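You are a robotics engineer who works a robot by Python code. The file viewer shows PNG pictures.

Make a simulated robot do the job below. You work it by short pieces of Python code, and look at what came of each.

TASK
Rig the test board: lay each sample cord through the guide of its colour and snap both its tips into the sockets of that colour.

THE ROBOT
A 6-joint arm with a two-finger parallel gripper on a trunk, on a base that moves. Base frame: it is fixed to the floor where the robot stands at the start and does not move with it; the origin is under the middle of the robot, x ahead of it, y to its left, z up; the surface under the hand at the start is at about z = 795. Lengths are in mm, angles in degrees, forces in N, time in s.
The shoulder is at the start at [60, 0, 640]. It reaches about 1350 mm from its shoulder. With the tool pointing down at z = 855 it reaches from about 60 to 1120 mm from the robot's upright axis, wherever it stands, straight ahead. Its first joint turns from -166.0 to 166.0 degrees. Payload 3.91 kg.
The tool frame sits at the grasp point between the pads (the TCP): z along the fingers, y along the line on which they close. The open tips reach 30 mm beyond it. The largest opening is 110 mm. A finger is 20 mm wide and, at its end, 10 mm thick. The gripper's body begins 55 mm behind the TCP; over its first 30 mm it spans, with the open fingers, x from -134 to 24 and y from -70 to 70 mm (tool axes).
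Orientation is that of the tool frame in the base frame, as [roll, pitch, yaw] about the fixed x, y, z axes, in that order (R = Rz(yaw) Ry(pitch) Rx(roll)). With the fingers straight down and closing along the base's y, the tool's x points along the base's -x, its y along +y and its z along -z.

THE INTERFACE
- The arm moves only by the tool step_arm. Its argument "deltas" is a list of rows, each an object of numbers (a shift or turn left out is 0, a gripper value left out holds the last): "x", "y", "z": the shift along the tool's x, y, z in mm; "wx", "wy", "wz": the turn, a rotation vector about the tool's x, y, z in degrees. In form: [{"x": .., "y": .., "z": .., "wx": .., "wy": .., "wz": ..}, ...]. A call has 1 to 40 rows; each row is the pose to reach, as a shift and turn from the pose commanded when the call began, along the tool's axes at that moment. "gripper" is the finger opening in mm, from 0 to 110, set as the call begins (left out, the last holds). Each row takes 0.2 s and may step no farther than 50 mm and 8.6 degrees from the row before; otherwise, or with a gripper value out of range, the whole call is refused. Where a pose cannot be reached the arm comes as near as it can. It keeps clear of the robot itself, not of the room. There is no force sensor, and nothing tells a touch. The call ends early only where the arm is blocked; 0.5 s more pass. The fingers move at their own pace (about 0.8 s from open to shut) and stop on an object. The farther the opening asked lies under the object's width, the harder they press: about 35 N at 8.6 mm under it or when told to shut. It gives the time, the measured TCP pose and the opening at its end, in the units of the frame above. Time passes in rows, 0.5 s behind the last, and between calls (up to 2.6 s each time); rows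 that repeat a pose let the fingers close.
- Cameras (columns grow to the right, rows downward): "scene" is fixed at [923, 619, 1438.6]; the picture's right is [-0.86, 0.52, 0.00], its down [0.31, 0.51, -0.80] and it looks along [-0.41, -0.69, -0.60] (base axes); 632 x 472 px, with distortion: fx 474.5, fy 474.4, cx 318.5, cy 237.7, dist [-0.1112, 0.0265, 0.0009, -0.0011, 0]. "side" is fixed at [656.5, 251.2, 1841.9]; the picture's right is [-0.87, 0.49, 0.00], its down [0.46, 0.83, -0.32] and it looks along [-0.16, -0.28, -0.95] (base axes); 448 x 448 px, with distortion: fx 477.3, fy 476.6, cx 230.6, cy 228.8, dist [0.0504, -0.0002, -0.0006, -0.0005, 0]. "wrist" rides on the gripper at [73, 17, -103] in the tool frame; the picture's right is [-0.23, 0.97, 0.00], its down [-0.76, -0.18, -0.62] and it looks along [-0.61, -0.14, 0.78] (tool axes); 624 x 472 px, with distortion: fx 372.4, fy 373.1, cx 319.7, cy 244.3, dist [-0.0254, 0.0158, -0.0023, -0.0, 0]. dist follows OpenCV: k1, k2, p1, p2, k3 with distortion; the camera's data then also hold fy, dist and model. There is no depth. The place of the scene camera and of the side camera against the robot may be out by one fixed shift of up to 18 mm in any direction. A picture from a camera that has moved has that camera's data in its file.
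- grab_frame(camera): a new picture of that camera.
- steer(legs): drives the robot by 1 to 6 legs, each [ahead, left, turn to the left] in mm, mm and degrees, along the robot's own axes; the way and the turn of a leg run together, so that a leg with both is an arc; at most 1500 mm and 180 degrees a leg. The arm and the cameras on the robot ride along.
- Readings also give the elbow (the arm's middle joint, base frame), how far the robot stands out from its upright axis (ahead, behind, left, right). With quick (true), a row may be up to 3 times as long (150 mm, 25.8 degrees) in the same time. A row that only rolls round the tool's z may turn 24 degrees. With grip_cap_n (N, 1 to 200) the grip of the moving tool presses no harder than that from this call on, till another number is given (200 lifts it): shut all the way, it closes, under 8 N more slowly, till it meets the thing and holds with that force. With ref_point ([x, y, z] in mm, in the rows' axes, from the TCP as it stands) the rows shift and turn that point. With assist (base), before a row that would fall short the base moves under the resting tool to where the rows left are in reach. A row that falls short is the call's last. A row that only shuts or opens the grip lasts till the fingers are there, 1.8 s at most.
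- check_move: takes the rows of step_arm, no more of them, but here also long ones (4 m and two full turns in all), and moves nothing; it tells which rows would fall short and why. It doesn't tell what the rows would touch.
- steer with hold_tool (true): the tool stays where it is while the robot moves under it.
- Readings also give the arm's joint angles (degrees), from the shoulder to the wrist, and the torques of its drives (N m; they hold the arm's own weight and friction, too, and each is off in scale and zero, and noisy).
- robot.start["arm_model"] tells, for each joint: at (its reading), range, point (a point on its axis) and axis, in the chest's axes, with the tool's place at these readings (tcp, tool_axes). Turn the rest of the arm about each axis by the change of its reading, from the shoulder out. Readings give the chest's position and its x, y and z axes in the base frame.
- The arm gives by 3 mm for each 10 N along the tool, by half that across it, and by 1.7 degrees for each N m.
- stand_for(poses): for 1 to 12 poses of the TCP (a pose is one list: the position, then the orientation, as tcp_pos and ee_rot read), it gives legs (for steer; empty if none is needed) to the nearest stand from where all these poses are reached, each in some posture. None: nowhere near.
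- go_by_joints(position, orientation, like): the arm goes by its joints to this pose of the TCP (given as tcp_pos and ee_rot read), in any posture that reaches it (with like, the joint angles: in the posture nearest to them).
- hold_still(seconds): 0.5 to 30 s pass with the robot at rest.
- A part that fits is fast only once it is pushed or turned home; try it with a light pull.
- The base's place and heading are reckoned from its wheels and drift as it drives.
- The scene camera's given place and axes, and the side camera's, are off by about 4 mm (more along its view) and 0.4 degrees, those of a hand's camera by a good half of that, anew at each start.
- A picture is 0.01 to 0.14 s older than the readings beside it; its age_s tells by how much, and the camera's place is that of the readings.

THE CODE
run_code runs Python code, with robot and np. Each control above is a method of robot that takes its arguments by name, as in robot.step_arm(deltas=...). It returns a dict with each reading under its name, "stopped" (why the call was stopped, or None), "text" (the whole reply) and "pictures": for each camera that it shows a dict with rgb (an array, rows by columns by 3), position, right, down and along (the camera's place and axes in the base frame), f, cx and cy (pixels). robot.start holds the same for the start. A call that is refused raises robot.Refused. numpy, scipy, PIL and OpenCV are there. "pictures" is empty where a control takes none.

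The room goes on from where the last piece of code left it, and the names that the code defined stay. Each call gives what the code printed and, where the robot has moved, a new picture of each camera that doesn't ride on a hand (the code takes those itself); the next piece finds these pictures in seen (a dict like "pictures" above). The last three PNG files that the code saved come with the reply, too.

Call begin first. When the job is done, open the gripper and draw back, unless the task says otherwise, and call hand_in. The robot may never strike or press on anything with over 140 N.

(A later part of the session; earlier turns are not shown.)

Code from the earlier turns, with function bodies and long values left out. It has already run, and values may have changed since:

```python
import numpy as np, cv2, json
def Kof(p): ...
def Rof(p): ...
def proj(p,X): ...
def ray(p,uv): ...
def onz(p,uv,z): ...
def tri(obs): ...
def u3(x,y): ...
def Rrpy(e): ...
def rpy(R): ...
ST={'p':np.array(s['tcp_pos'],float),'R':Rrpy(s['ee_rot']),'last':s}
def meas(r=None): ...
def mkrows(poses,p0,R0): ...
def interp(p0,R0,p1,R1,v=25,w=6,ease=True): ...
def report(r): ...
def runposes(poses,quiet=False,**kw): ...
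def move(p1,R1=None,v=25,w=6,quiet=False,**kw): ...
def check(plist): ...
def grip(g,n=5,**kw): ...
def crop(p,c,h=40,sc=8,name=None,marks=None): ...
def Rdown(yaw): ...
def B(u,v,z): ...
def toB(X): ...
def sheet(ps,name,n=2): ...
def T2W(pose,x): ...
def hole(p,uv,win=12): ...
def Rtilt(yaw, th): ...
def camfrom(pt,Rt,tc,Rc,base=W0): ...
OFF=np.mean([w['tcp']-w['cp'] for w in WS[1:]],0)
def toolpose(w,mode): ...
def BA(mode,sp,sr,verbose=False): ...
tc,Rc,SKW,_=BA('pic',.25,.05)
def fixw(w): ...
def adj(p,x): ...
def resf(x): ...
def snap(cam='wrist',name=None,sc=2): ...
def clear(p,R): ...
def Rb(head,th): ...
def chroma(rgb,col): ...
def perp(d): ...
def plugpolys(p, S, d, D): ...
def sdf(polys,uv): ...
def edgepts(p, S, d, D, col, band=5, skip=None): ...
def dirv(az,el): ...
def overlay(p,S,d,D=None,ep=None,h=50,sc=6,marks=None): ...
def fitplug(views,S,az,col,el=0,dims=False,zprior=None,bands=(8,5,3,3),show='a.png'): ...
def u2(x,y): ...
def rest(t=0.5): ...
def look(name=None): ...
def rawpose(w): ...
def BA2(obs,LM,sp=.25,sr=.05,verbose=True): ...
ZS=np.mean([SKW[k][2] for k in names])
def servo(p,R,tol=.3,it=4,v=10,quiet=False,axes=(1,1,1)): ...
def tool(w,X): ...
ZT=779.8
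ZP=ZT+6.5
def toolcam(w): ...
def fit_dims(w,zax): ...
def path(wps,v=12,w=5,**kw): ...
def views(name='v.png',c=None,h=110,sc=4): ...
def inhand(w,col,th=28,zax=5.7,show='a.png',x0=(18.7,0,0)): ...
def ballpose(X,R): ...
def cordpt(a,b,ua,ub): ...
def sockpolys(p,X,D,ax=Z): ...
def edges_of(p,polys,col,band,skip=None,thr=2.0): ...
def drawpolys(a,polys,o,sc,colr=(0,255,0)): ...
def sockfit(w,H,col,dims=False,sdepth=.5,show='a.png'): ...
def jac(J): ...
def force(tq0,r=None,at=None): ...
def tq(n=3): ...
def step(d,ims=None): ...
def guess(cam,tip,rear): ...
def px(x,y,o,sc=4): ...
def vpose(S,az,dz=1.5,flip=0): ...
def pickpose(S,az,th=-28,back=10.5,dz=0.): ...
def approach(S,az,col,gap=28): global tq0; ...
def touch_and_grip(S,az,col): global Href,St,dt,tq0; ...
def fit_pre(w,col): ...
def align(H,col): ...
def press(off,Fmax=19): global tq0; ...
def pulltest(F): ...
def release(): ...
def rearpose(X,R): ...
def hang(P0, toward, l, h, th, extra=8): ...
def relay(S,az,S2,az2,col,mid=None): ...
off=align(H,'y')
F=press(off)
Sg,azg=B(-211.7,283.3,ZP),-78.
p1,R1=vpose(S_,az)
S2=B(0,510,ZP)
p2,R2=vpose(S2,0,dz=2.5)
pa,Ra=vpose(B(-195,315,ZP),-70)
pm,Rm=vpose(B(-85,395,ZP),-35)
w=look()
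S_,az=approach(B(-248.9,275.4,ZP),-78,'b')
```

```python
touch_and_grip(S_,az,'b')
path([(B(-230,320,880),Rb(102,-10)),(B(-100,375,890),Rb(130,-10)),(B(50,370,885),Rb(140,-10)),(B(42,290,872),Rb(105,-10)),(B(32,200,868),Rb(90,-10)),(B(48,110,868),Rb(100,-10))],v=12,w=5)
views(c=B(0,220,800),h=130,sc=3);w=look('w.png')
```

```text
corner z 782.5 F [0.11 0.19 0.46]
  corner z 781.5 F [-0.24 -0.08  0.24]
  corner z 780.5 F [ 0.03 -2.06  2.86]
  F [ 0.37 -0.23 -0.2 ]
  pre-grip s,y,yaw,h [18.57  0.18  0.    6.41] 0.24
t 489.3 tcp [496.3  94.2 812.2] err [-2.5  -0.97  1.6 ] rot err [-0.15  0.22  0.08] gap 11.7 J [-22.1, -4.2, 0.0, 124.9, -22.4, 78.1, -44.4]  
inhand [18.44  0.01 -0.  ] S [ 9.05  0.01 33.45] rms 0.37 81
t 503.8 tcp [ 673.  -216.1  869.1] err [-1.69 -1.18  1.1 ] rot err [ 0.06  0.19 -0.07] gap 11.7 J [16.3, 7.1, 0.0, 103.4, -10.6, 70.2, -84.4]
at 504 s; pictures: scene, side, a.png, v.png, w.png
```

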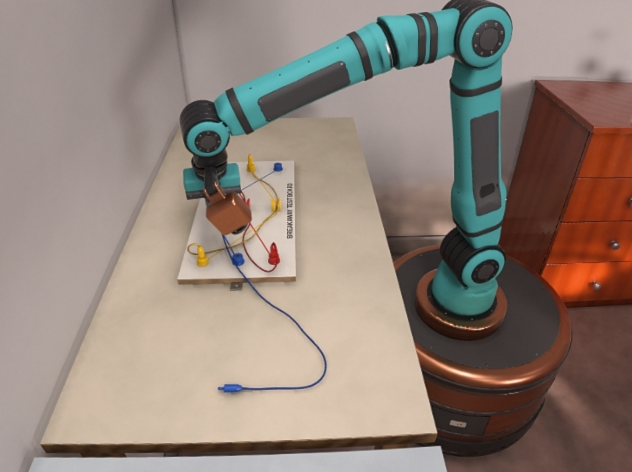

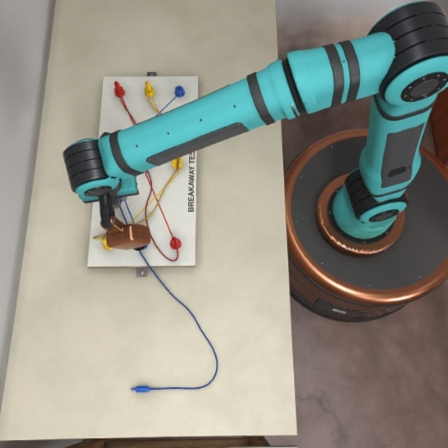

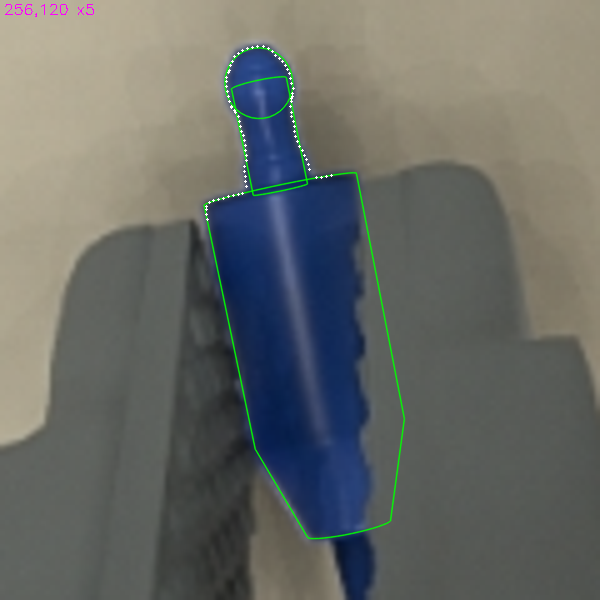

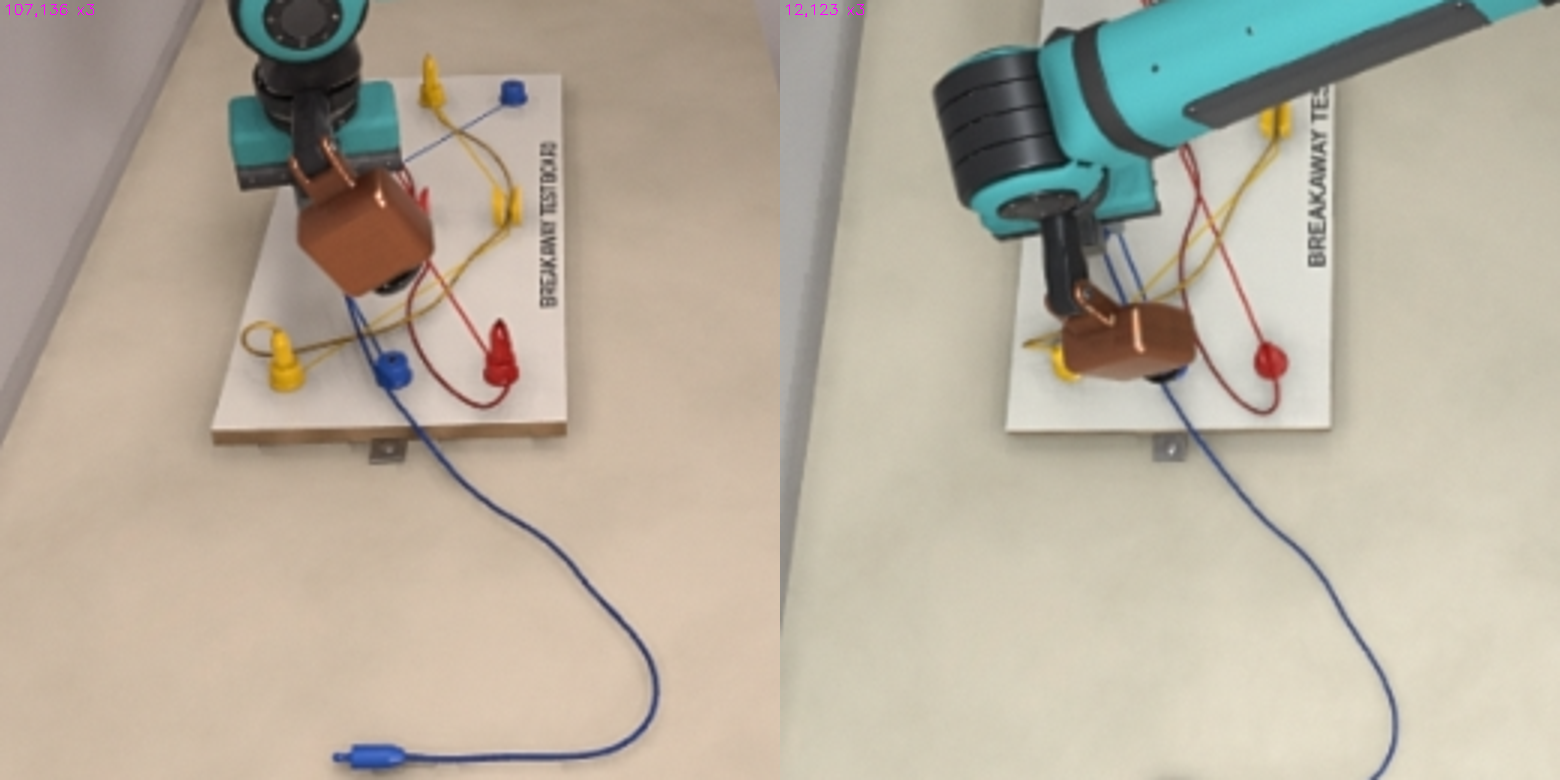

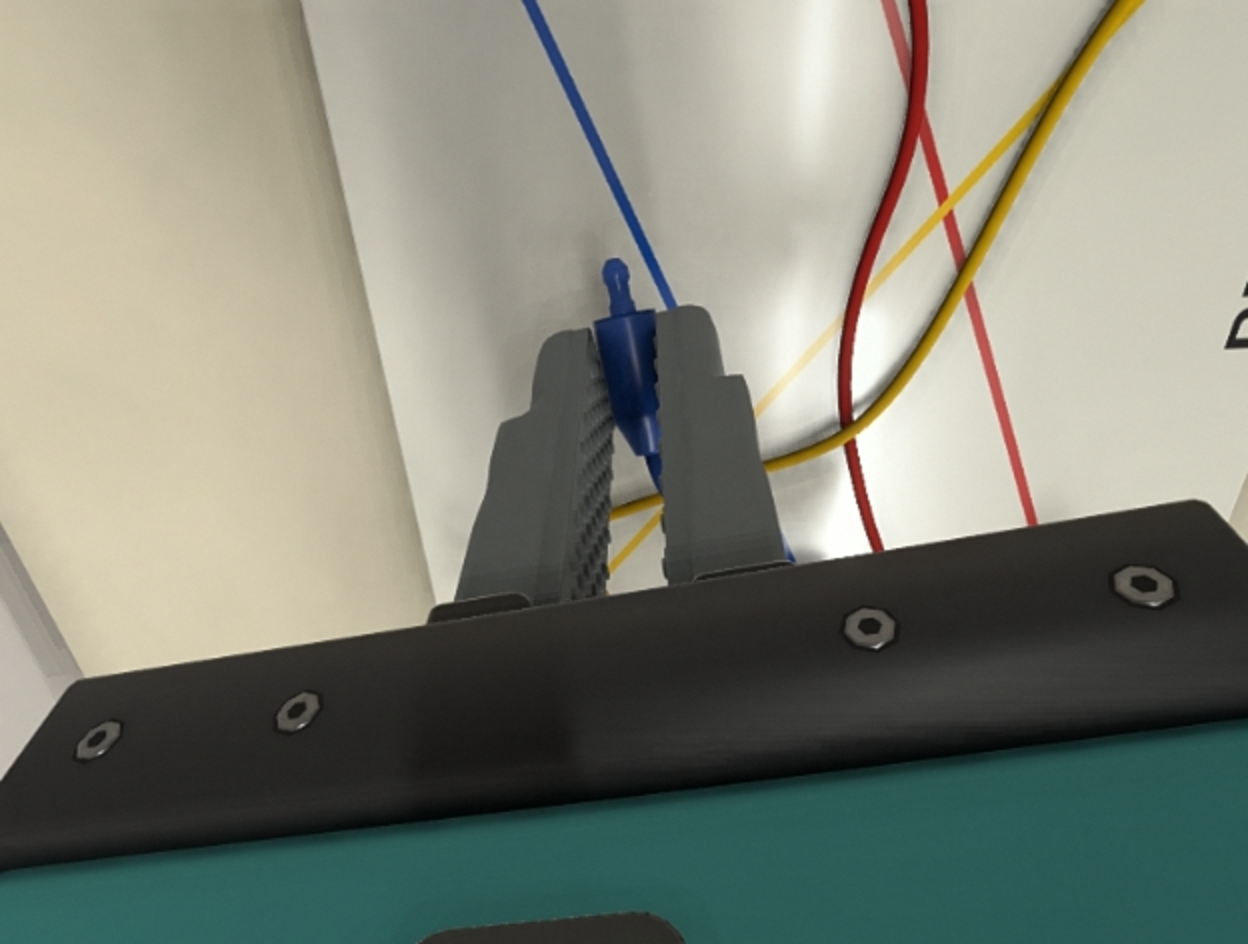

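```python
wps=[rearpose(B(66,30,848),Rb(107,-10)),rearpose(B(84.5,-30,845),Rb(107,-18)),rearpose(B(85,-33,813),Rb(107,-18)),rearpose(B(105,-100,815),Rb(107,-12))]
for q in wps: print(toB(q[0]),clear(*q))
path(wps,v=6,w=3);rest(1)
views(c=B(40,20,800),h=55,sc=7);
```

```text
[ 70.43  19.   868.32] {'lamp': ([22.0, 144.0, 890.0], 'umax', 56), 'cam': ([81.0, -42.0, 976.0], 'umax', 84), 'body': ([128.0, 71.0, 918.0], 'umax', 141)}
[ 87.97 -37.87 866.75] {'lamp': ([39.0, 89.0, 870.0], 'umax', 71), 'cam': ([94.0, -84.0, 982.0], 'umax', 96), 'body': ([143.0, 21.0, 912.0], 'umax', 157)}
[ 88.47 -40.87 834.75] {'lamp': ([39.0, 86.0, 838.0], 'umax', 72), 'cam': ([94.0, -87.0, 950.0], 'umax', 96), 'body': ([144.0, 18.0, 880.0], 'umax', 157)}
[ 109.19 -110.23  835.72] {'lamp': ([60.0, 16.0, 853.0], 'umax', 94), 'cam': ([118.0, -168.0, 945.0], 'umax', 121), 'body': ([166.0, -56.0, 885.0], 'umax', 180)}
t 515.2 tcp [ 624.1 -440.2  836. ] err [-0.59 -2.23  0.28] rot err [ 0.02  0.1  -0.06] gap 11.7 J [34.8, 12.1, 0.0, 100.6, -12.4, 62.8, -108.3]
at 516 s; pictures: scene, side, v.png
```

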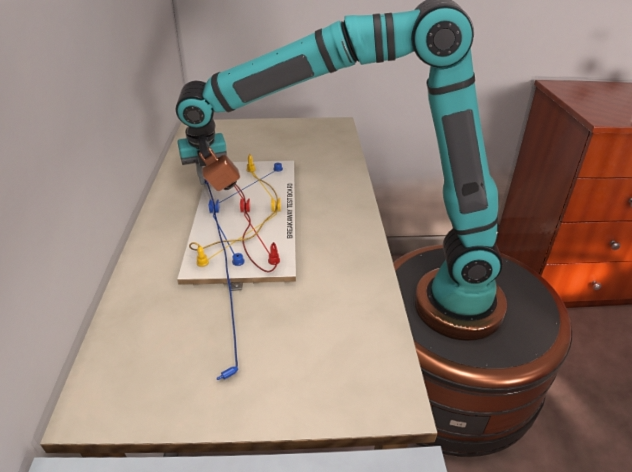

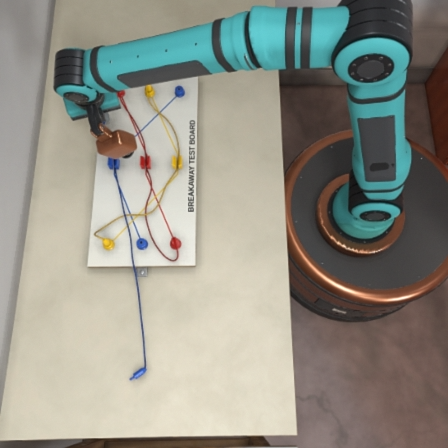

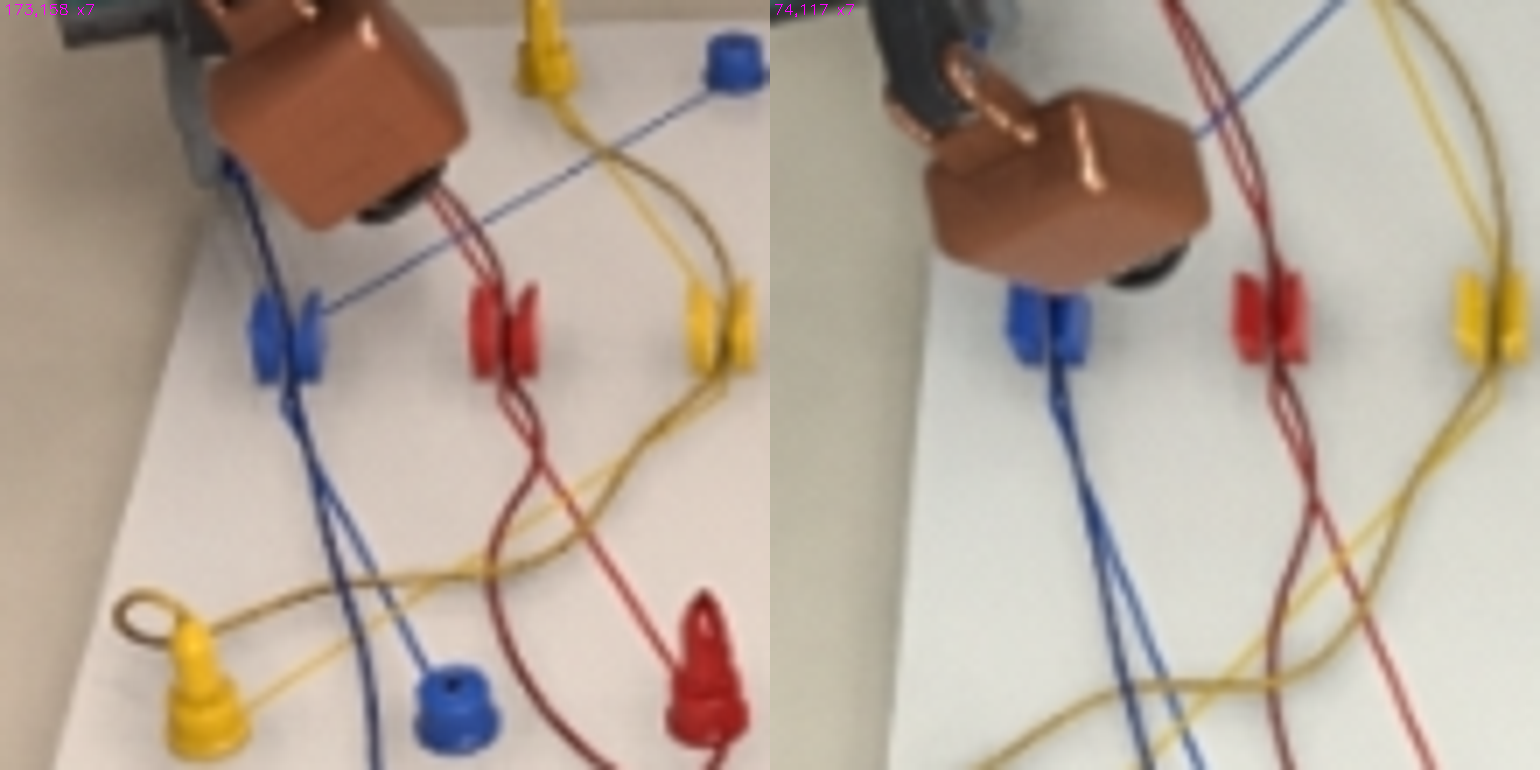

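```python
wps=[rearpose(B(125,-150,821),Rb(105,0)),rearpose(B(145,-220,821),Rb(103,0)),rearpose(B(150,-276,821),Rb(100,0))]
for q in wps: print(toB(q[0]),clear(*q))
path(wps,v=6,w=3);rest(1)
views(c=B(20,80,800),h=110,sc=4);
```

```text
[ 130.   -164.75  838.9 ] {'lamp': ([87.0, -44.0, 884.0], 'umax', 121), 'cam': ([143.0, -243.0, 934.0], 'umax', 146), 'body': ([191.0, -123.0, 894.0], 'umax', 204)}
[ 149.47 -234.88  838.9 ] {'lamp': ([111.0, -112.0, 884.0], 'umax', 144), 'cam': ([159.0, -314.0, 934.0], 'umax', 162), 'body': ([212.0, -196.0, 894.0], 'umax', 223)}
[ 153.67 -291.05  838.9 ] {'lamp': ([122.0, -167.0, 884.0], 'umax', 153), 'cam': ([160.0, -370.0, 934.0], 'umax', 161), 'body': ([218.0, -255.0, 894.0], 'umax', 227)}
t 523.6 tcp [ 577.8 -619.1  840.4] err [-0.76 -0.73  1.5 ] rot err [0.13 0.06 0.06] gap 11.7 J [50.2, 22.3, 0.0, 85.3, 0.0, 72.2, -122.0]
at 525 s; pictures: scene, side, v.png
```

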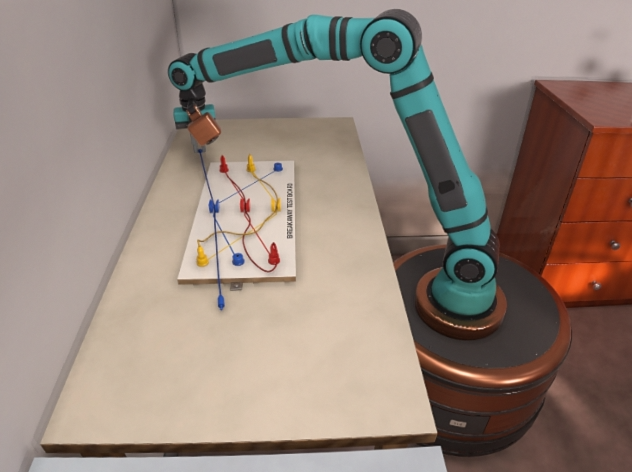

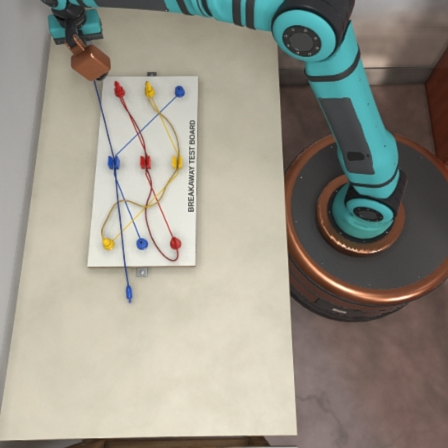

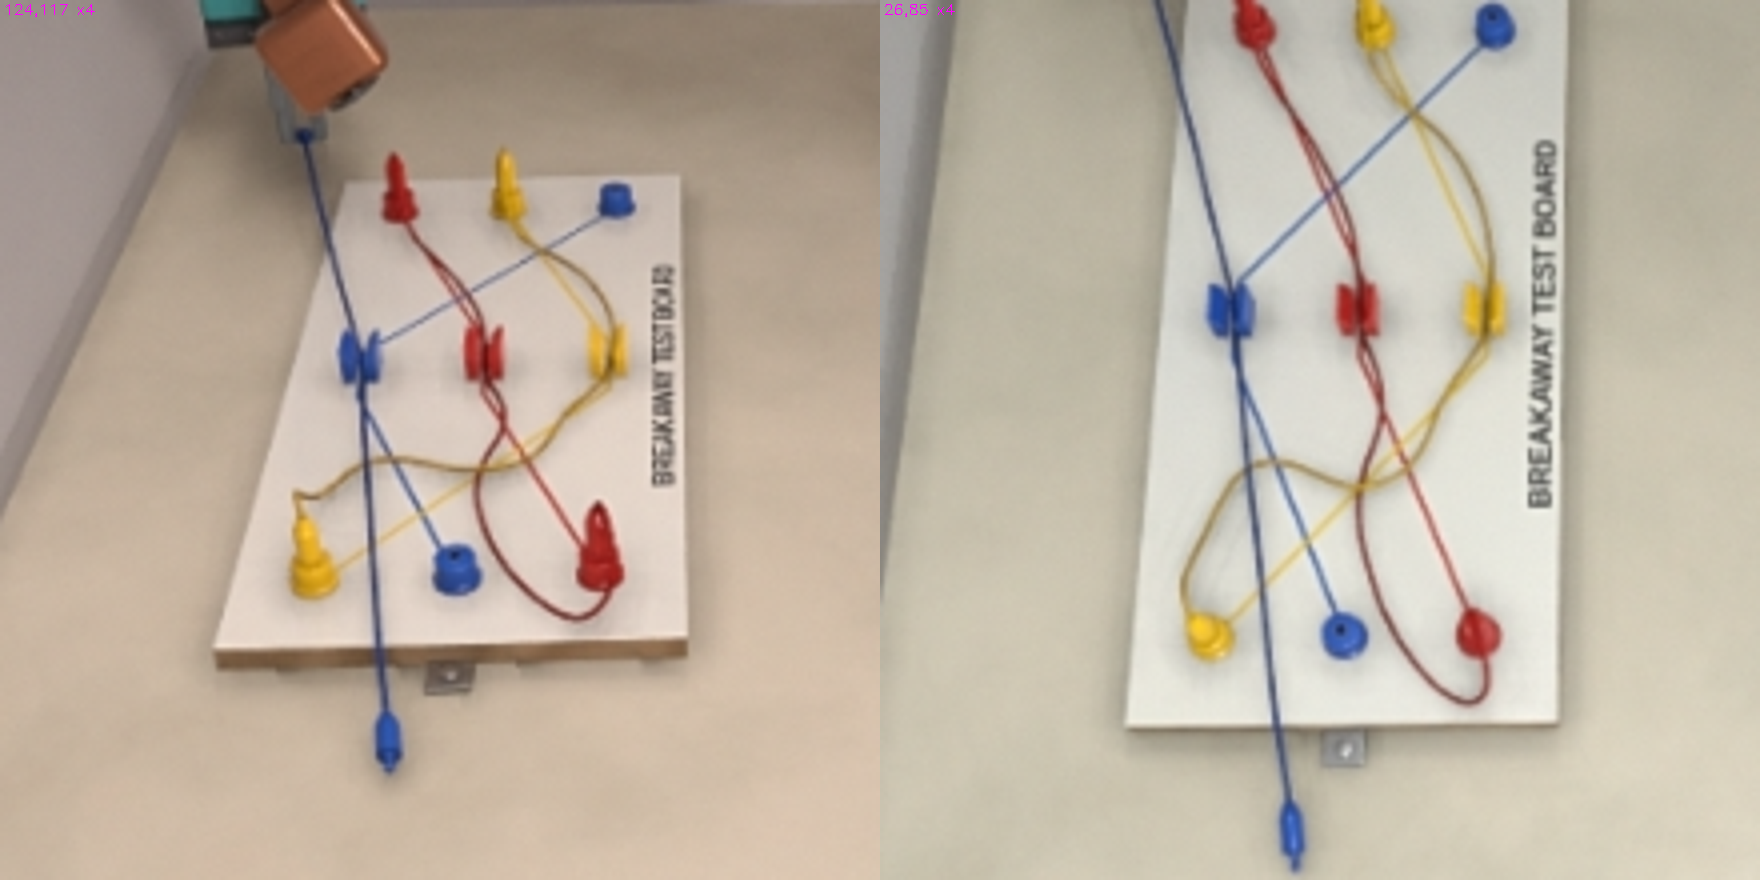

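```python
def pol(r,ang,h,th):
    a_=np.radians(ang);return rearpose(B(75+r*np.sin(a_),-r*np.cos(a_),795+h),Rb(90+ang*.7,th))
wps=[pol(255,15,55,0),pol(225,15,110,0),pol(186,14,165,0),pol(186,0,165,5),pol(186,-20,165,10),pol(186,-38,165,15),pol(205,-39,130,30)]
for q in wps: print(toB(q[0]),clear(*q))
path(wps,v=8,w=3);rest(1)
views(c=B(0,-30,800),h=75,sc=6);
```

```text
[ 144.8  -261.34  867.9 ] {'lamp': ([112.0, -137.0, 913.0], 'umax', 143), 'cam': ([151.0, -340.0, 963.0], 'umax', 153), 'body': ([209.0, -225.0, 923.0], 'umax', 218)}
[ 137.04 -232.36  922.9 ] {'lamp': ([104.0, -108.0, 968.0], 'umax', 136), 'cam': ([144.0, -311.0, 1018.0], 'umax', 145), 'body': ([201.0, -196.0, 978.0], 'umax', 210)}
[ 123.61 -195.54  977.9 ] {'lamp': ([92.0, -71.0, 1023.0], 'umax', 123), 'cam': ([129.0, -275.0, 1073.0], 'umax', 131), 'body': ([189.0, -160.0, 1033.0], 'umax', 197)}
[  75.95 -203.01  976.46] {'lamp': ([66.0, -107.0, 1030.0], 'umax', 93), 'cam': ([68.0, -290.0, 1064.0], 'umax', 68), 'body': ([146.0, -232.0, 1029.0], 'umax', 146)}
[   7.75 -192.81  974.87] {'lamp': ([20.0, -102.0, 1037.0], 'umax', 51), 'cam': ([-23.0, -282.0, 1055.0], 'umax', -23), 'body': ([68.0, -242.0, 1025.0], 'umax', 79)}
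[ -47.7  -164.45  973.16] {'lamp': ([-37.0, -144.0, 1041.0], 'umax', 11), 'cam': ([-100.0, -251.0, 1044.0], 'umax', -100), 'body': ([-2.0, -229.0, 1020.0], 'umax', 19)}
[ -63.95 -180.04  932.35] {'lamp': ([-62.0, -176.0, 1004.0], 'umax', -21), 'cam': ([-124.0, -279.0, 975.0], 'umax', -124), 'body': ([-24.0, -255.0, 968.0], 'umax', -5)}
t 536.7 tcp [ 438.4 -418.3  932.7] err [-0.7  -0.51  0.35] rot err [-0.19  0.12  0.21] gap 11.7 J [58.4, -2.4, 0.0, 109.9, 30.8, 76.2, -101.7]
at 538 s; pictures: scene, side, v.png
```

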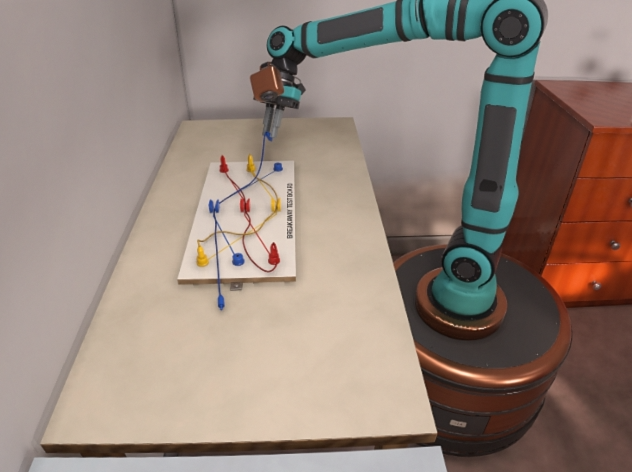

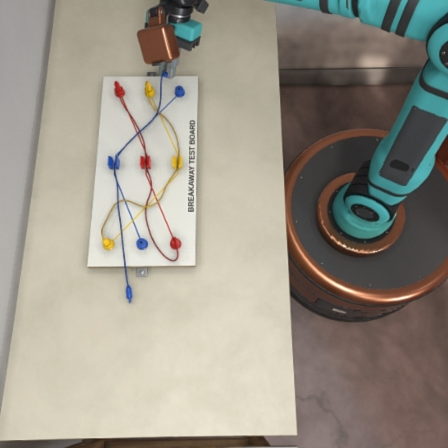

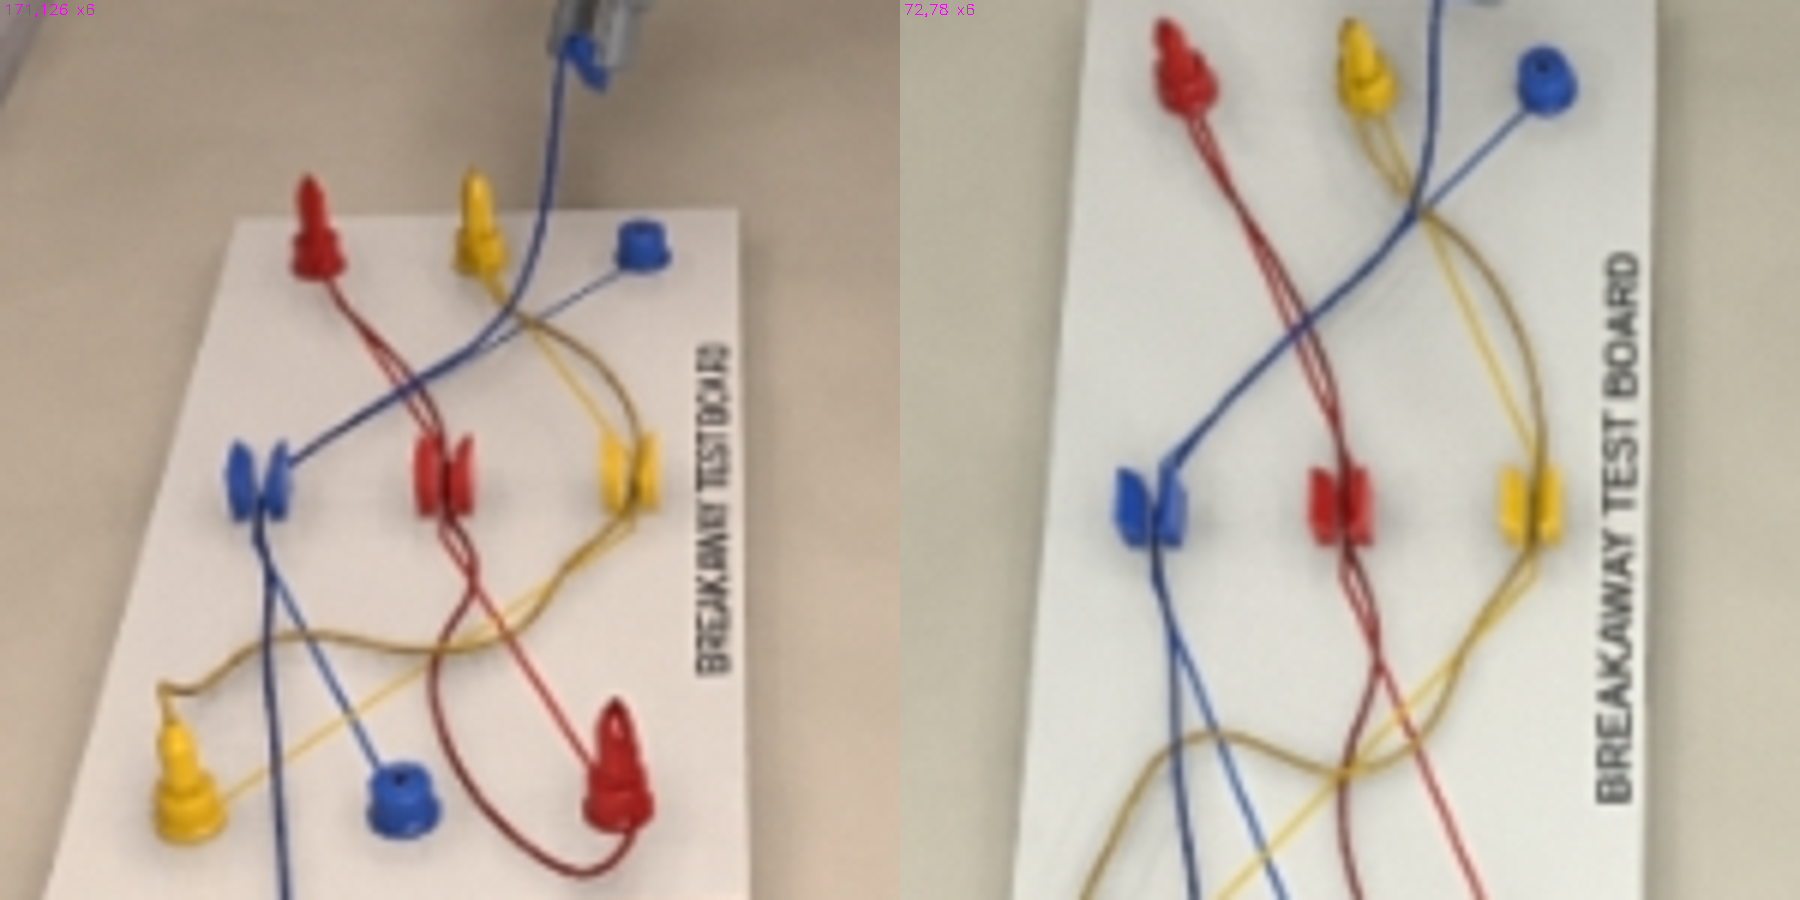

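```python
H=SKW['bluF'].copy();H[2]=ZS;RI=Rb(78,62)
wps=[ballpose(B(-64,-182,855),Rb(70,48)),ballpose(B(-71,-194,833),Rb(76,59)),ballpose(H+[0,0,12]-OFF,RI)]
for q in wps: print(toB(q[0]),clear(*q))
r=check(wps+[ballpose(H+[0,0,-17]-OFF,RI)])
if 'every row' in r['text']:
    path(wps,v=6,w=3);w=look('w.png');views(c=B(0,-30,800),h=75,sc=6);off=align(H,'b')
```

```text
[ -69.73 -197.77  892.22] {'lamp': ([-76.0, -215.0, 962.0], 'umax', -50), 'cam': ([-131.0, -336.0, 894.0], 'umax', -119), 'body': ([-23.0, -275.0, 911.0], 'umax', -12)}
[ -76.7  -216.87  866.34] {'lamp': ([-84.0, -247.0, 932.0], 'umax', -65), 'cam': ([-122.0, -358.0, 840.0], 'umax', -114), 'body': ([-23.0, -292.0, 874.0], 'umax', -17)}
[ -79.86 -224.38  853.46] {'lamp': ([-87.0, -258.0, 917.0], 'umax', -69), 'cam': ([-120.0, -365.0, 819.0], 'umax', -113), 'body': ([-24.0, -297.0, 858.0], 'umax', -19)}
every row is in reach
t 542.0 tcp [ 401.4 -452.   854.5] err [-2.74 -2.63  1.04] rot err [ 0.12 -0.16  0.07] gap 11.7 J [69.1, 9.8, 0.0, 113.7, 51.1, 95.7, -133.1]  
sock shift [ 0.19 -0.9  -0.82] depth -0.35 rms 0.24 {} | hole-ball (xyz) [ 0.16  1.34 -9.24]
sock shift [-1.07 -1.27 -1.53] depth -1.44 rms 0.52 {} | hole-ball (xyz) [ 0.28 -0.4  -5.87]
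at 545 s; pictures: scene, side, w.png, v.png, a.png
```

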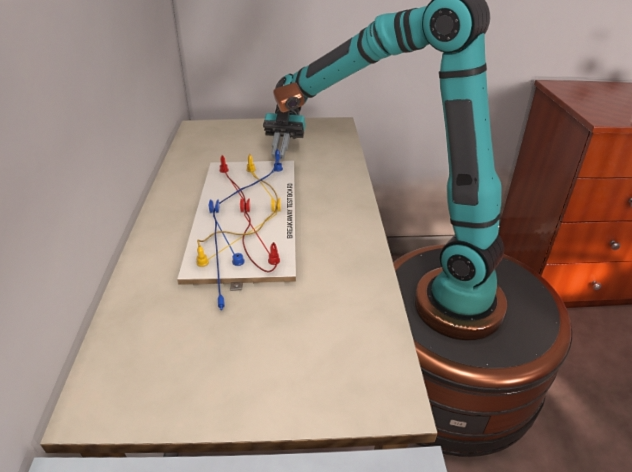

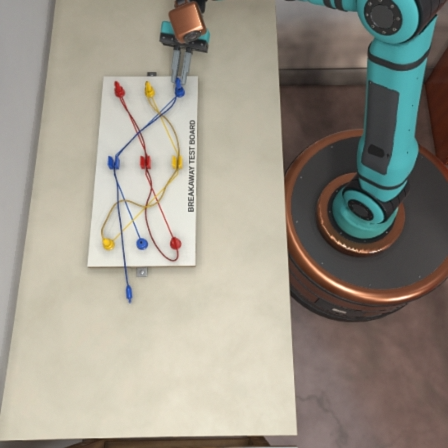

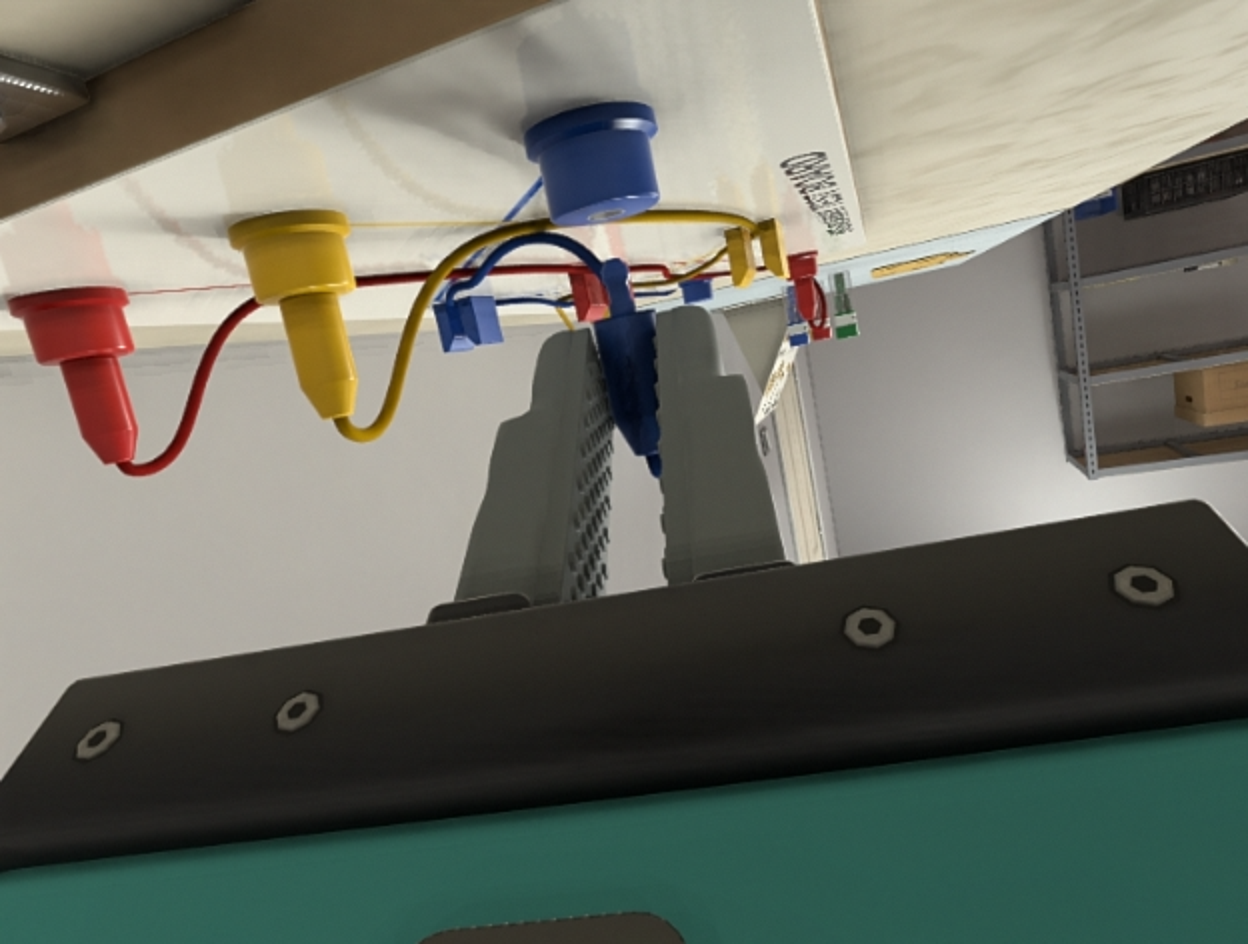

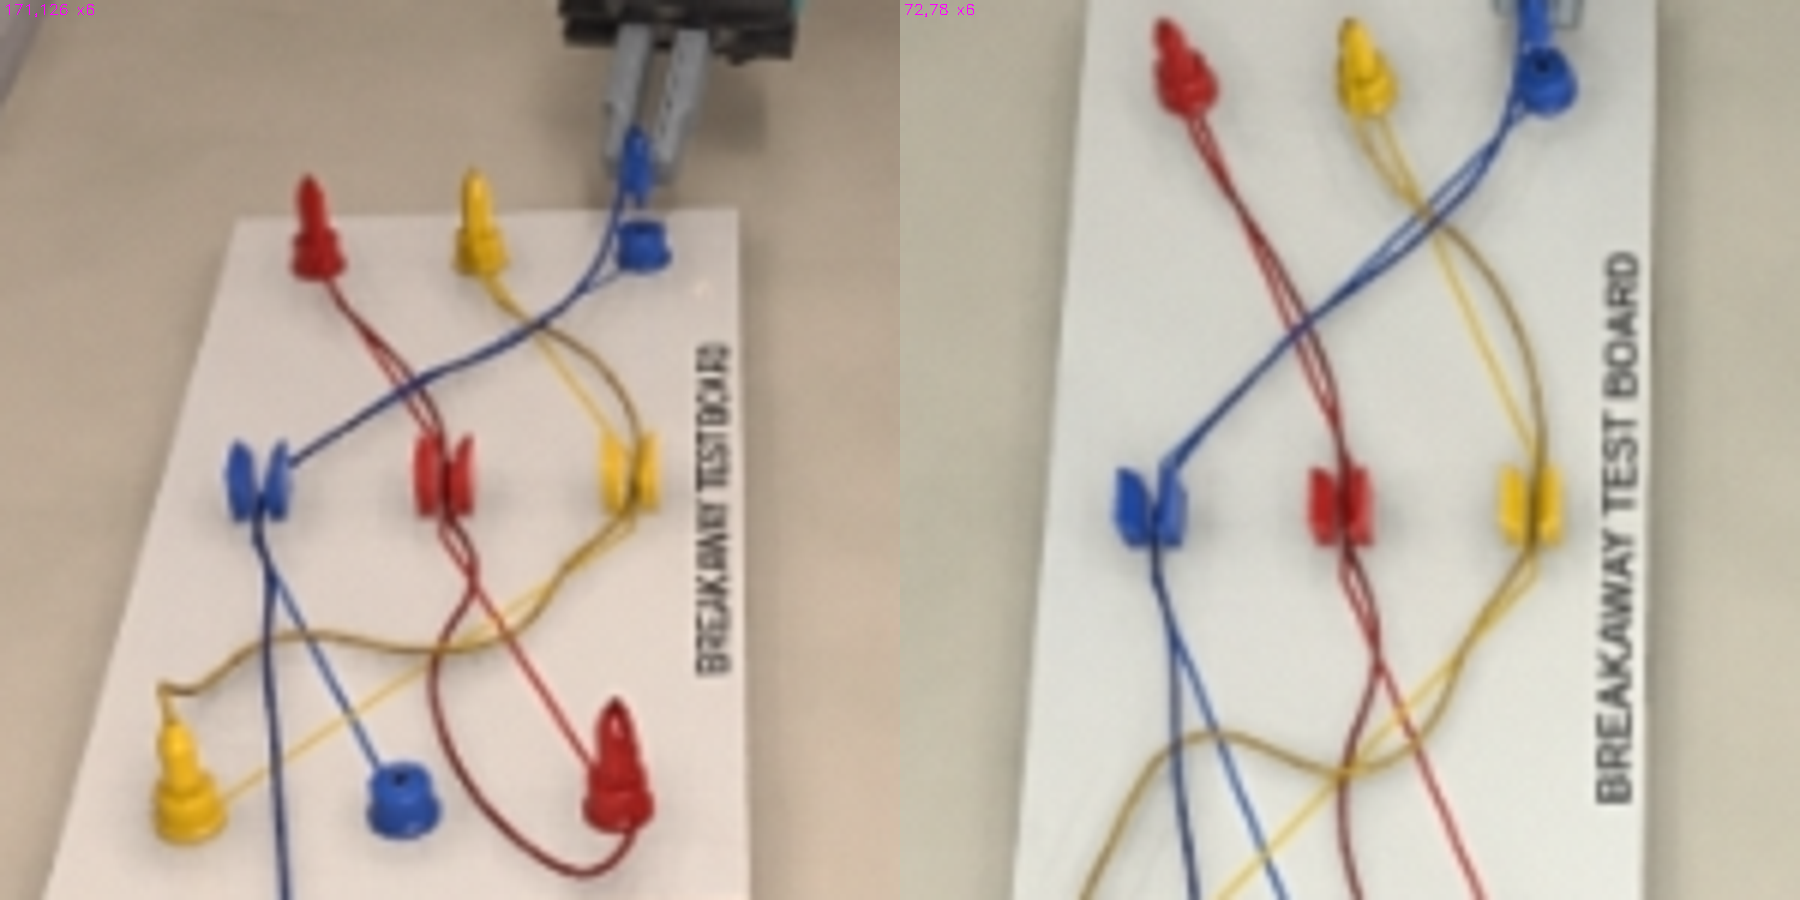

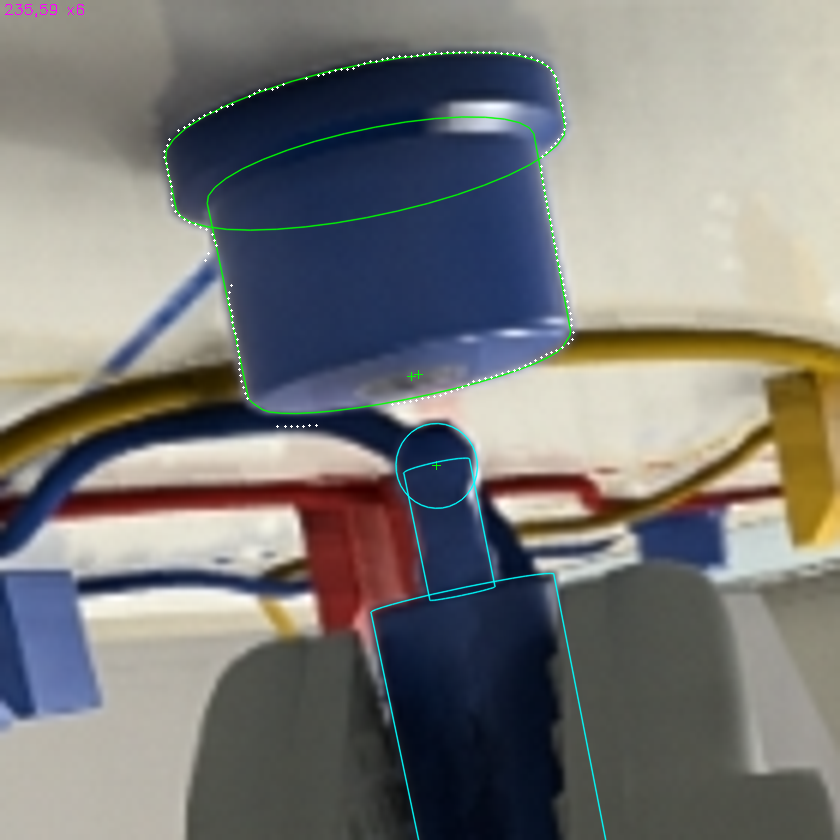

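```python
F=press(off)
```

```text
cmd ball z-ZS 3.6 pic-cmd [-0.74 -2.56 -0.71] F [ 0.68  0.49 -0.56]
cmd ball z-ZS 2.0 pic-cmd [-0.3  -1.09 -1.05] F [ 0.13  0.01 -0.45]
cmd ball z-ZS 0.4 pic-cmd [-0.11 -2.42  0.64] F [-0.65 -0.89  0.91]
cmd ball z-ZS -1.2 pic-cmd [-0.36 -2.91 -0.48] F [0.02 0.63 2.69]
cmd ball z-ZS -2.8 pic-cmd [-0.47 -0.97  0.55] F [-0.14  0.37  2.78]
cmd ball z-ZS -4.4 pic-cmd [-0.15 -2.24  0.96] F [-0.68 -1.16  5.17]
cmd ball z-ZS -6.0 pic-cmd [-0.67 -3.23  0.52] F [0.15 0.96 6.96]
cmd ball z-ZS -7.6 pic-cmd [ 0.37 -1.73  0.81] F [-1.21  2.76  5.79]
cmd ball z-ZS -9.2 pic-cmd [-0.48 -2.71  1.63] F [0.05 0.02 5.96]
cmd ball z-ZS -10.8 pic-cmd [ 0.25 -3.01 -0.07] F [-0.64 -0.99  6.72]
cmd ball z-ZS -12.4 pic-cmd [-1.44 -3.4   2.71] F [2.19 2.27 8.93]
cmd ball z-ZS -14.0 pic-cmd [-1.35 -3.25  4.36] F [ 1.04 -0.22 15.38]
cmd ball z-ZS -15.6 pic-cmd [-1.09 -2.57  5.29] F [ 2.09  0.99 19.97]
ball centre commanded below the top by 15.8 less give 9.8
at 559 s; pictures: scene, side, b.png
```

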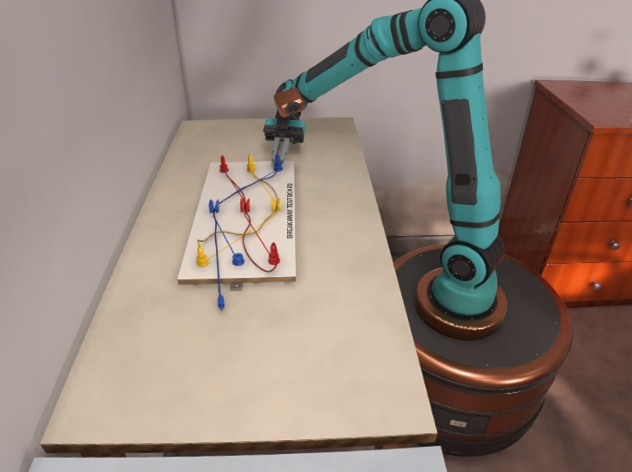

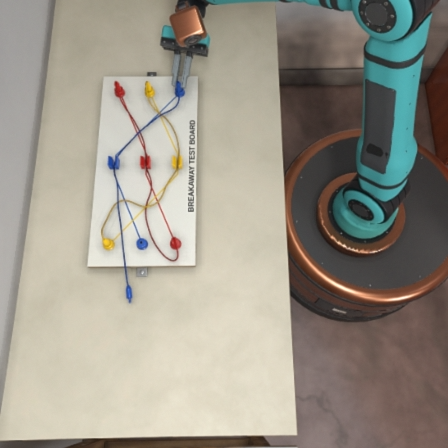

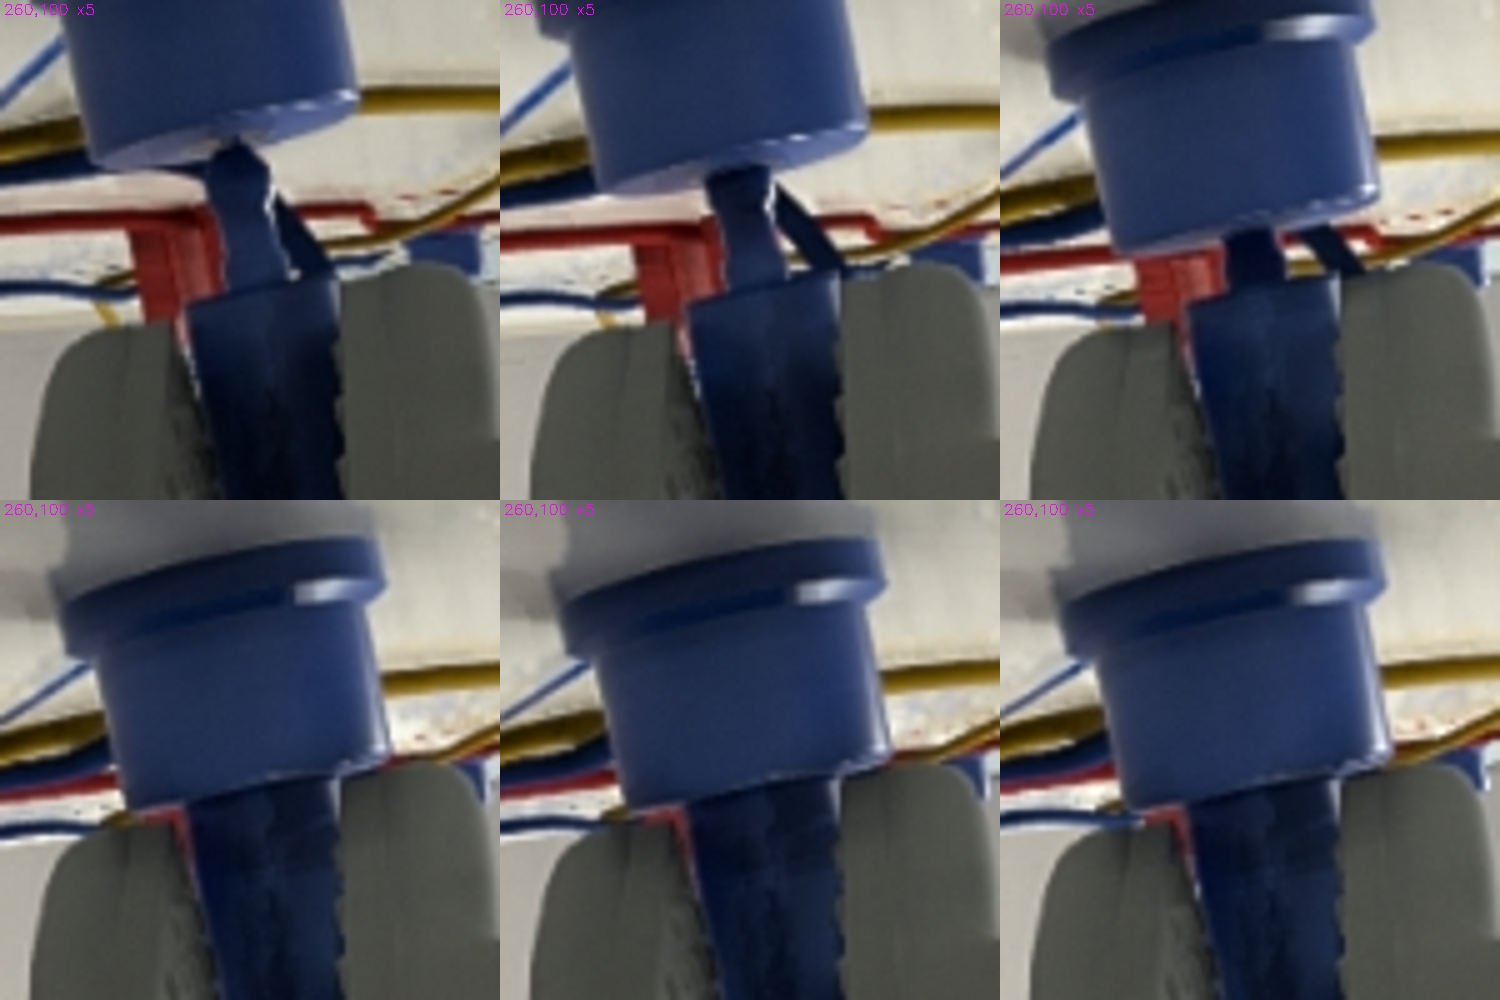

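```python
Fp=pulltest(F)
w=release()
def vpose(S,az,dz=1.5,flip=0,th=15):
    R=Rb(az+flip,th);T=S-dirv(az,0)*10;p=T-30*R[:,2];p[2]=ZT+30*np.cos(np.radians(th))+10*np.sin(np.radians(abs(th)))+dz
    return p,R
Sg,azg=guess(snap('scene'),px(390,773,(124,117)),px(386,712,(124,117)))
p1,R1=vpose(Sg,azg);print(clear(p1,R1));print(clear(*vpose(B(23,291,ZP),185)))
path([(ST['p']-ST['R'][:,2]*30+[0,0,90],ST['R']),(B(-40,-100,990),Rb(90,10)),(p1+[0,0,150],R1)],v=25,w=6)
move(p1+[0,0,45]-OFF,R1,v=20,gripper=34);w=look('w2.png')
S_,d_,_,az=fitplug([w],Sg,azg,'b',zprior=ZP,bands=(12,8,5,3),show=None)
```

```text
cmd ball z-ZS -10.0 pic-cmd [-0.18 -2.4   0.44] F [ 0.1  -0.26  4.38]
cmd ball z-ZS -9.3 pic-cmd [-0.25 -2.3  -0.24] F [-0.1  -0.82  4.38]
cmd ball z-ZS -8.6 pic-cmd [-1.02 -2.1  -0.76] F [-0.19 -1.12  1.28]
cmd ball z-ZS -7.9 pic-cmd [ 0.24 -2.6  -1.22] F [-1.49 -1.46 -1.44]
cmd ball z-ZS -7.2 pic-cmd [ 0.32 -2.63 -1.91] F [-4.28 -1.91 -1.19]
cmd ball z-ZS -6.5 pic-cmd [ 0.32 -3.24 -2.68] F [-2.05 -2.57 -4.17]
cmd ball z-ZS -8.3 pic-cmd [-0.71 -2.27 -1.19] F [-1.35 -2.79 -2.05]
t 566.4 tcp [ 402.8 -448.5  835.3] err [-1.79 -0.71  2.16] rot err [0.03 0.04 0.05] gap 25.6 J [68.9, 10.6, 0.0, 114.9, 50.8, 94.1, -134.5]  
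t 568.6 tcp [ 384.7 -471.1  850.6] err [0.04 0.3  1.03] rot err [-0.11  0.03 -0.03] gap 25.6 J [71.2, 11.1, 0.0, 112.4, 49.6, 96.9, -134.2]  
guess [ 24.52 317.38 786.3 ] 99.04524035743424
{'lamp': ([24.0, 323.0, 881.0], 'umax', 33), 'cam': ([35.0, 199.0, 884.0], 'umax', 37), 'body': ([102.0, 274.0, 860.0], 'umax', 104)}
{'lamp': ([18.0, 291.0, 881.0], 'umax', 18), 'cam': ([142.0, 293.0, 884.0], 'umax', 168), 'body': ([72.0, 366.0, 860.0], 'umax', 146)}
t 576.3 tcp [745.1 -38.2 965.2] err [-0.95 -0.4   2.33] rot err [-0.06 -0.18 -0.13] gap 25.6 J [7.5, 7.5, 0.0, 93.2, 15.1, 76.4, -81.5]  
t 578.5 tcp [745. -38. 855.] err [-2.02 -0.1  -0.47] rot err [-0.03 -0.09 -0.11] gap 33.8 J [7.5, 9.6, 0.0, 102.1, 16.1, 65.9, -84.7]  
plug [ 24.51 320.67 786.3 ] az 98.87 el -0.02 rms 0.17 [159] {}
at 579 s; pictures: scene, side, b.png, w.png, w2.png
```

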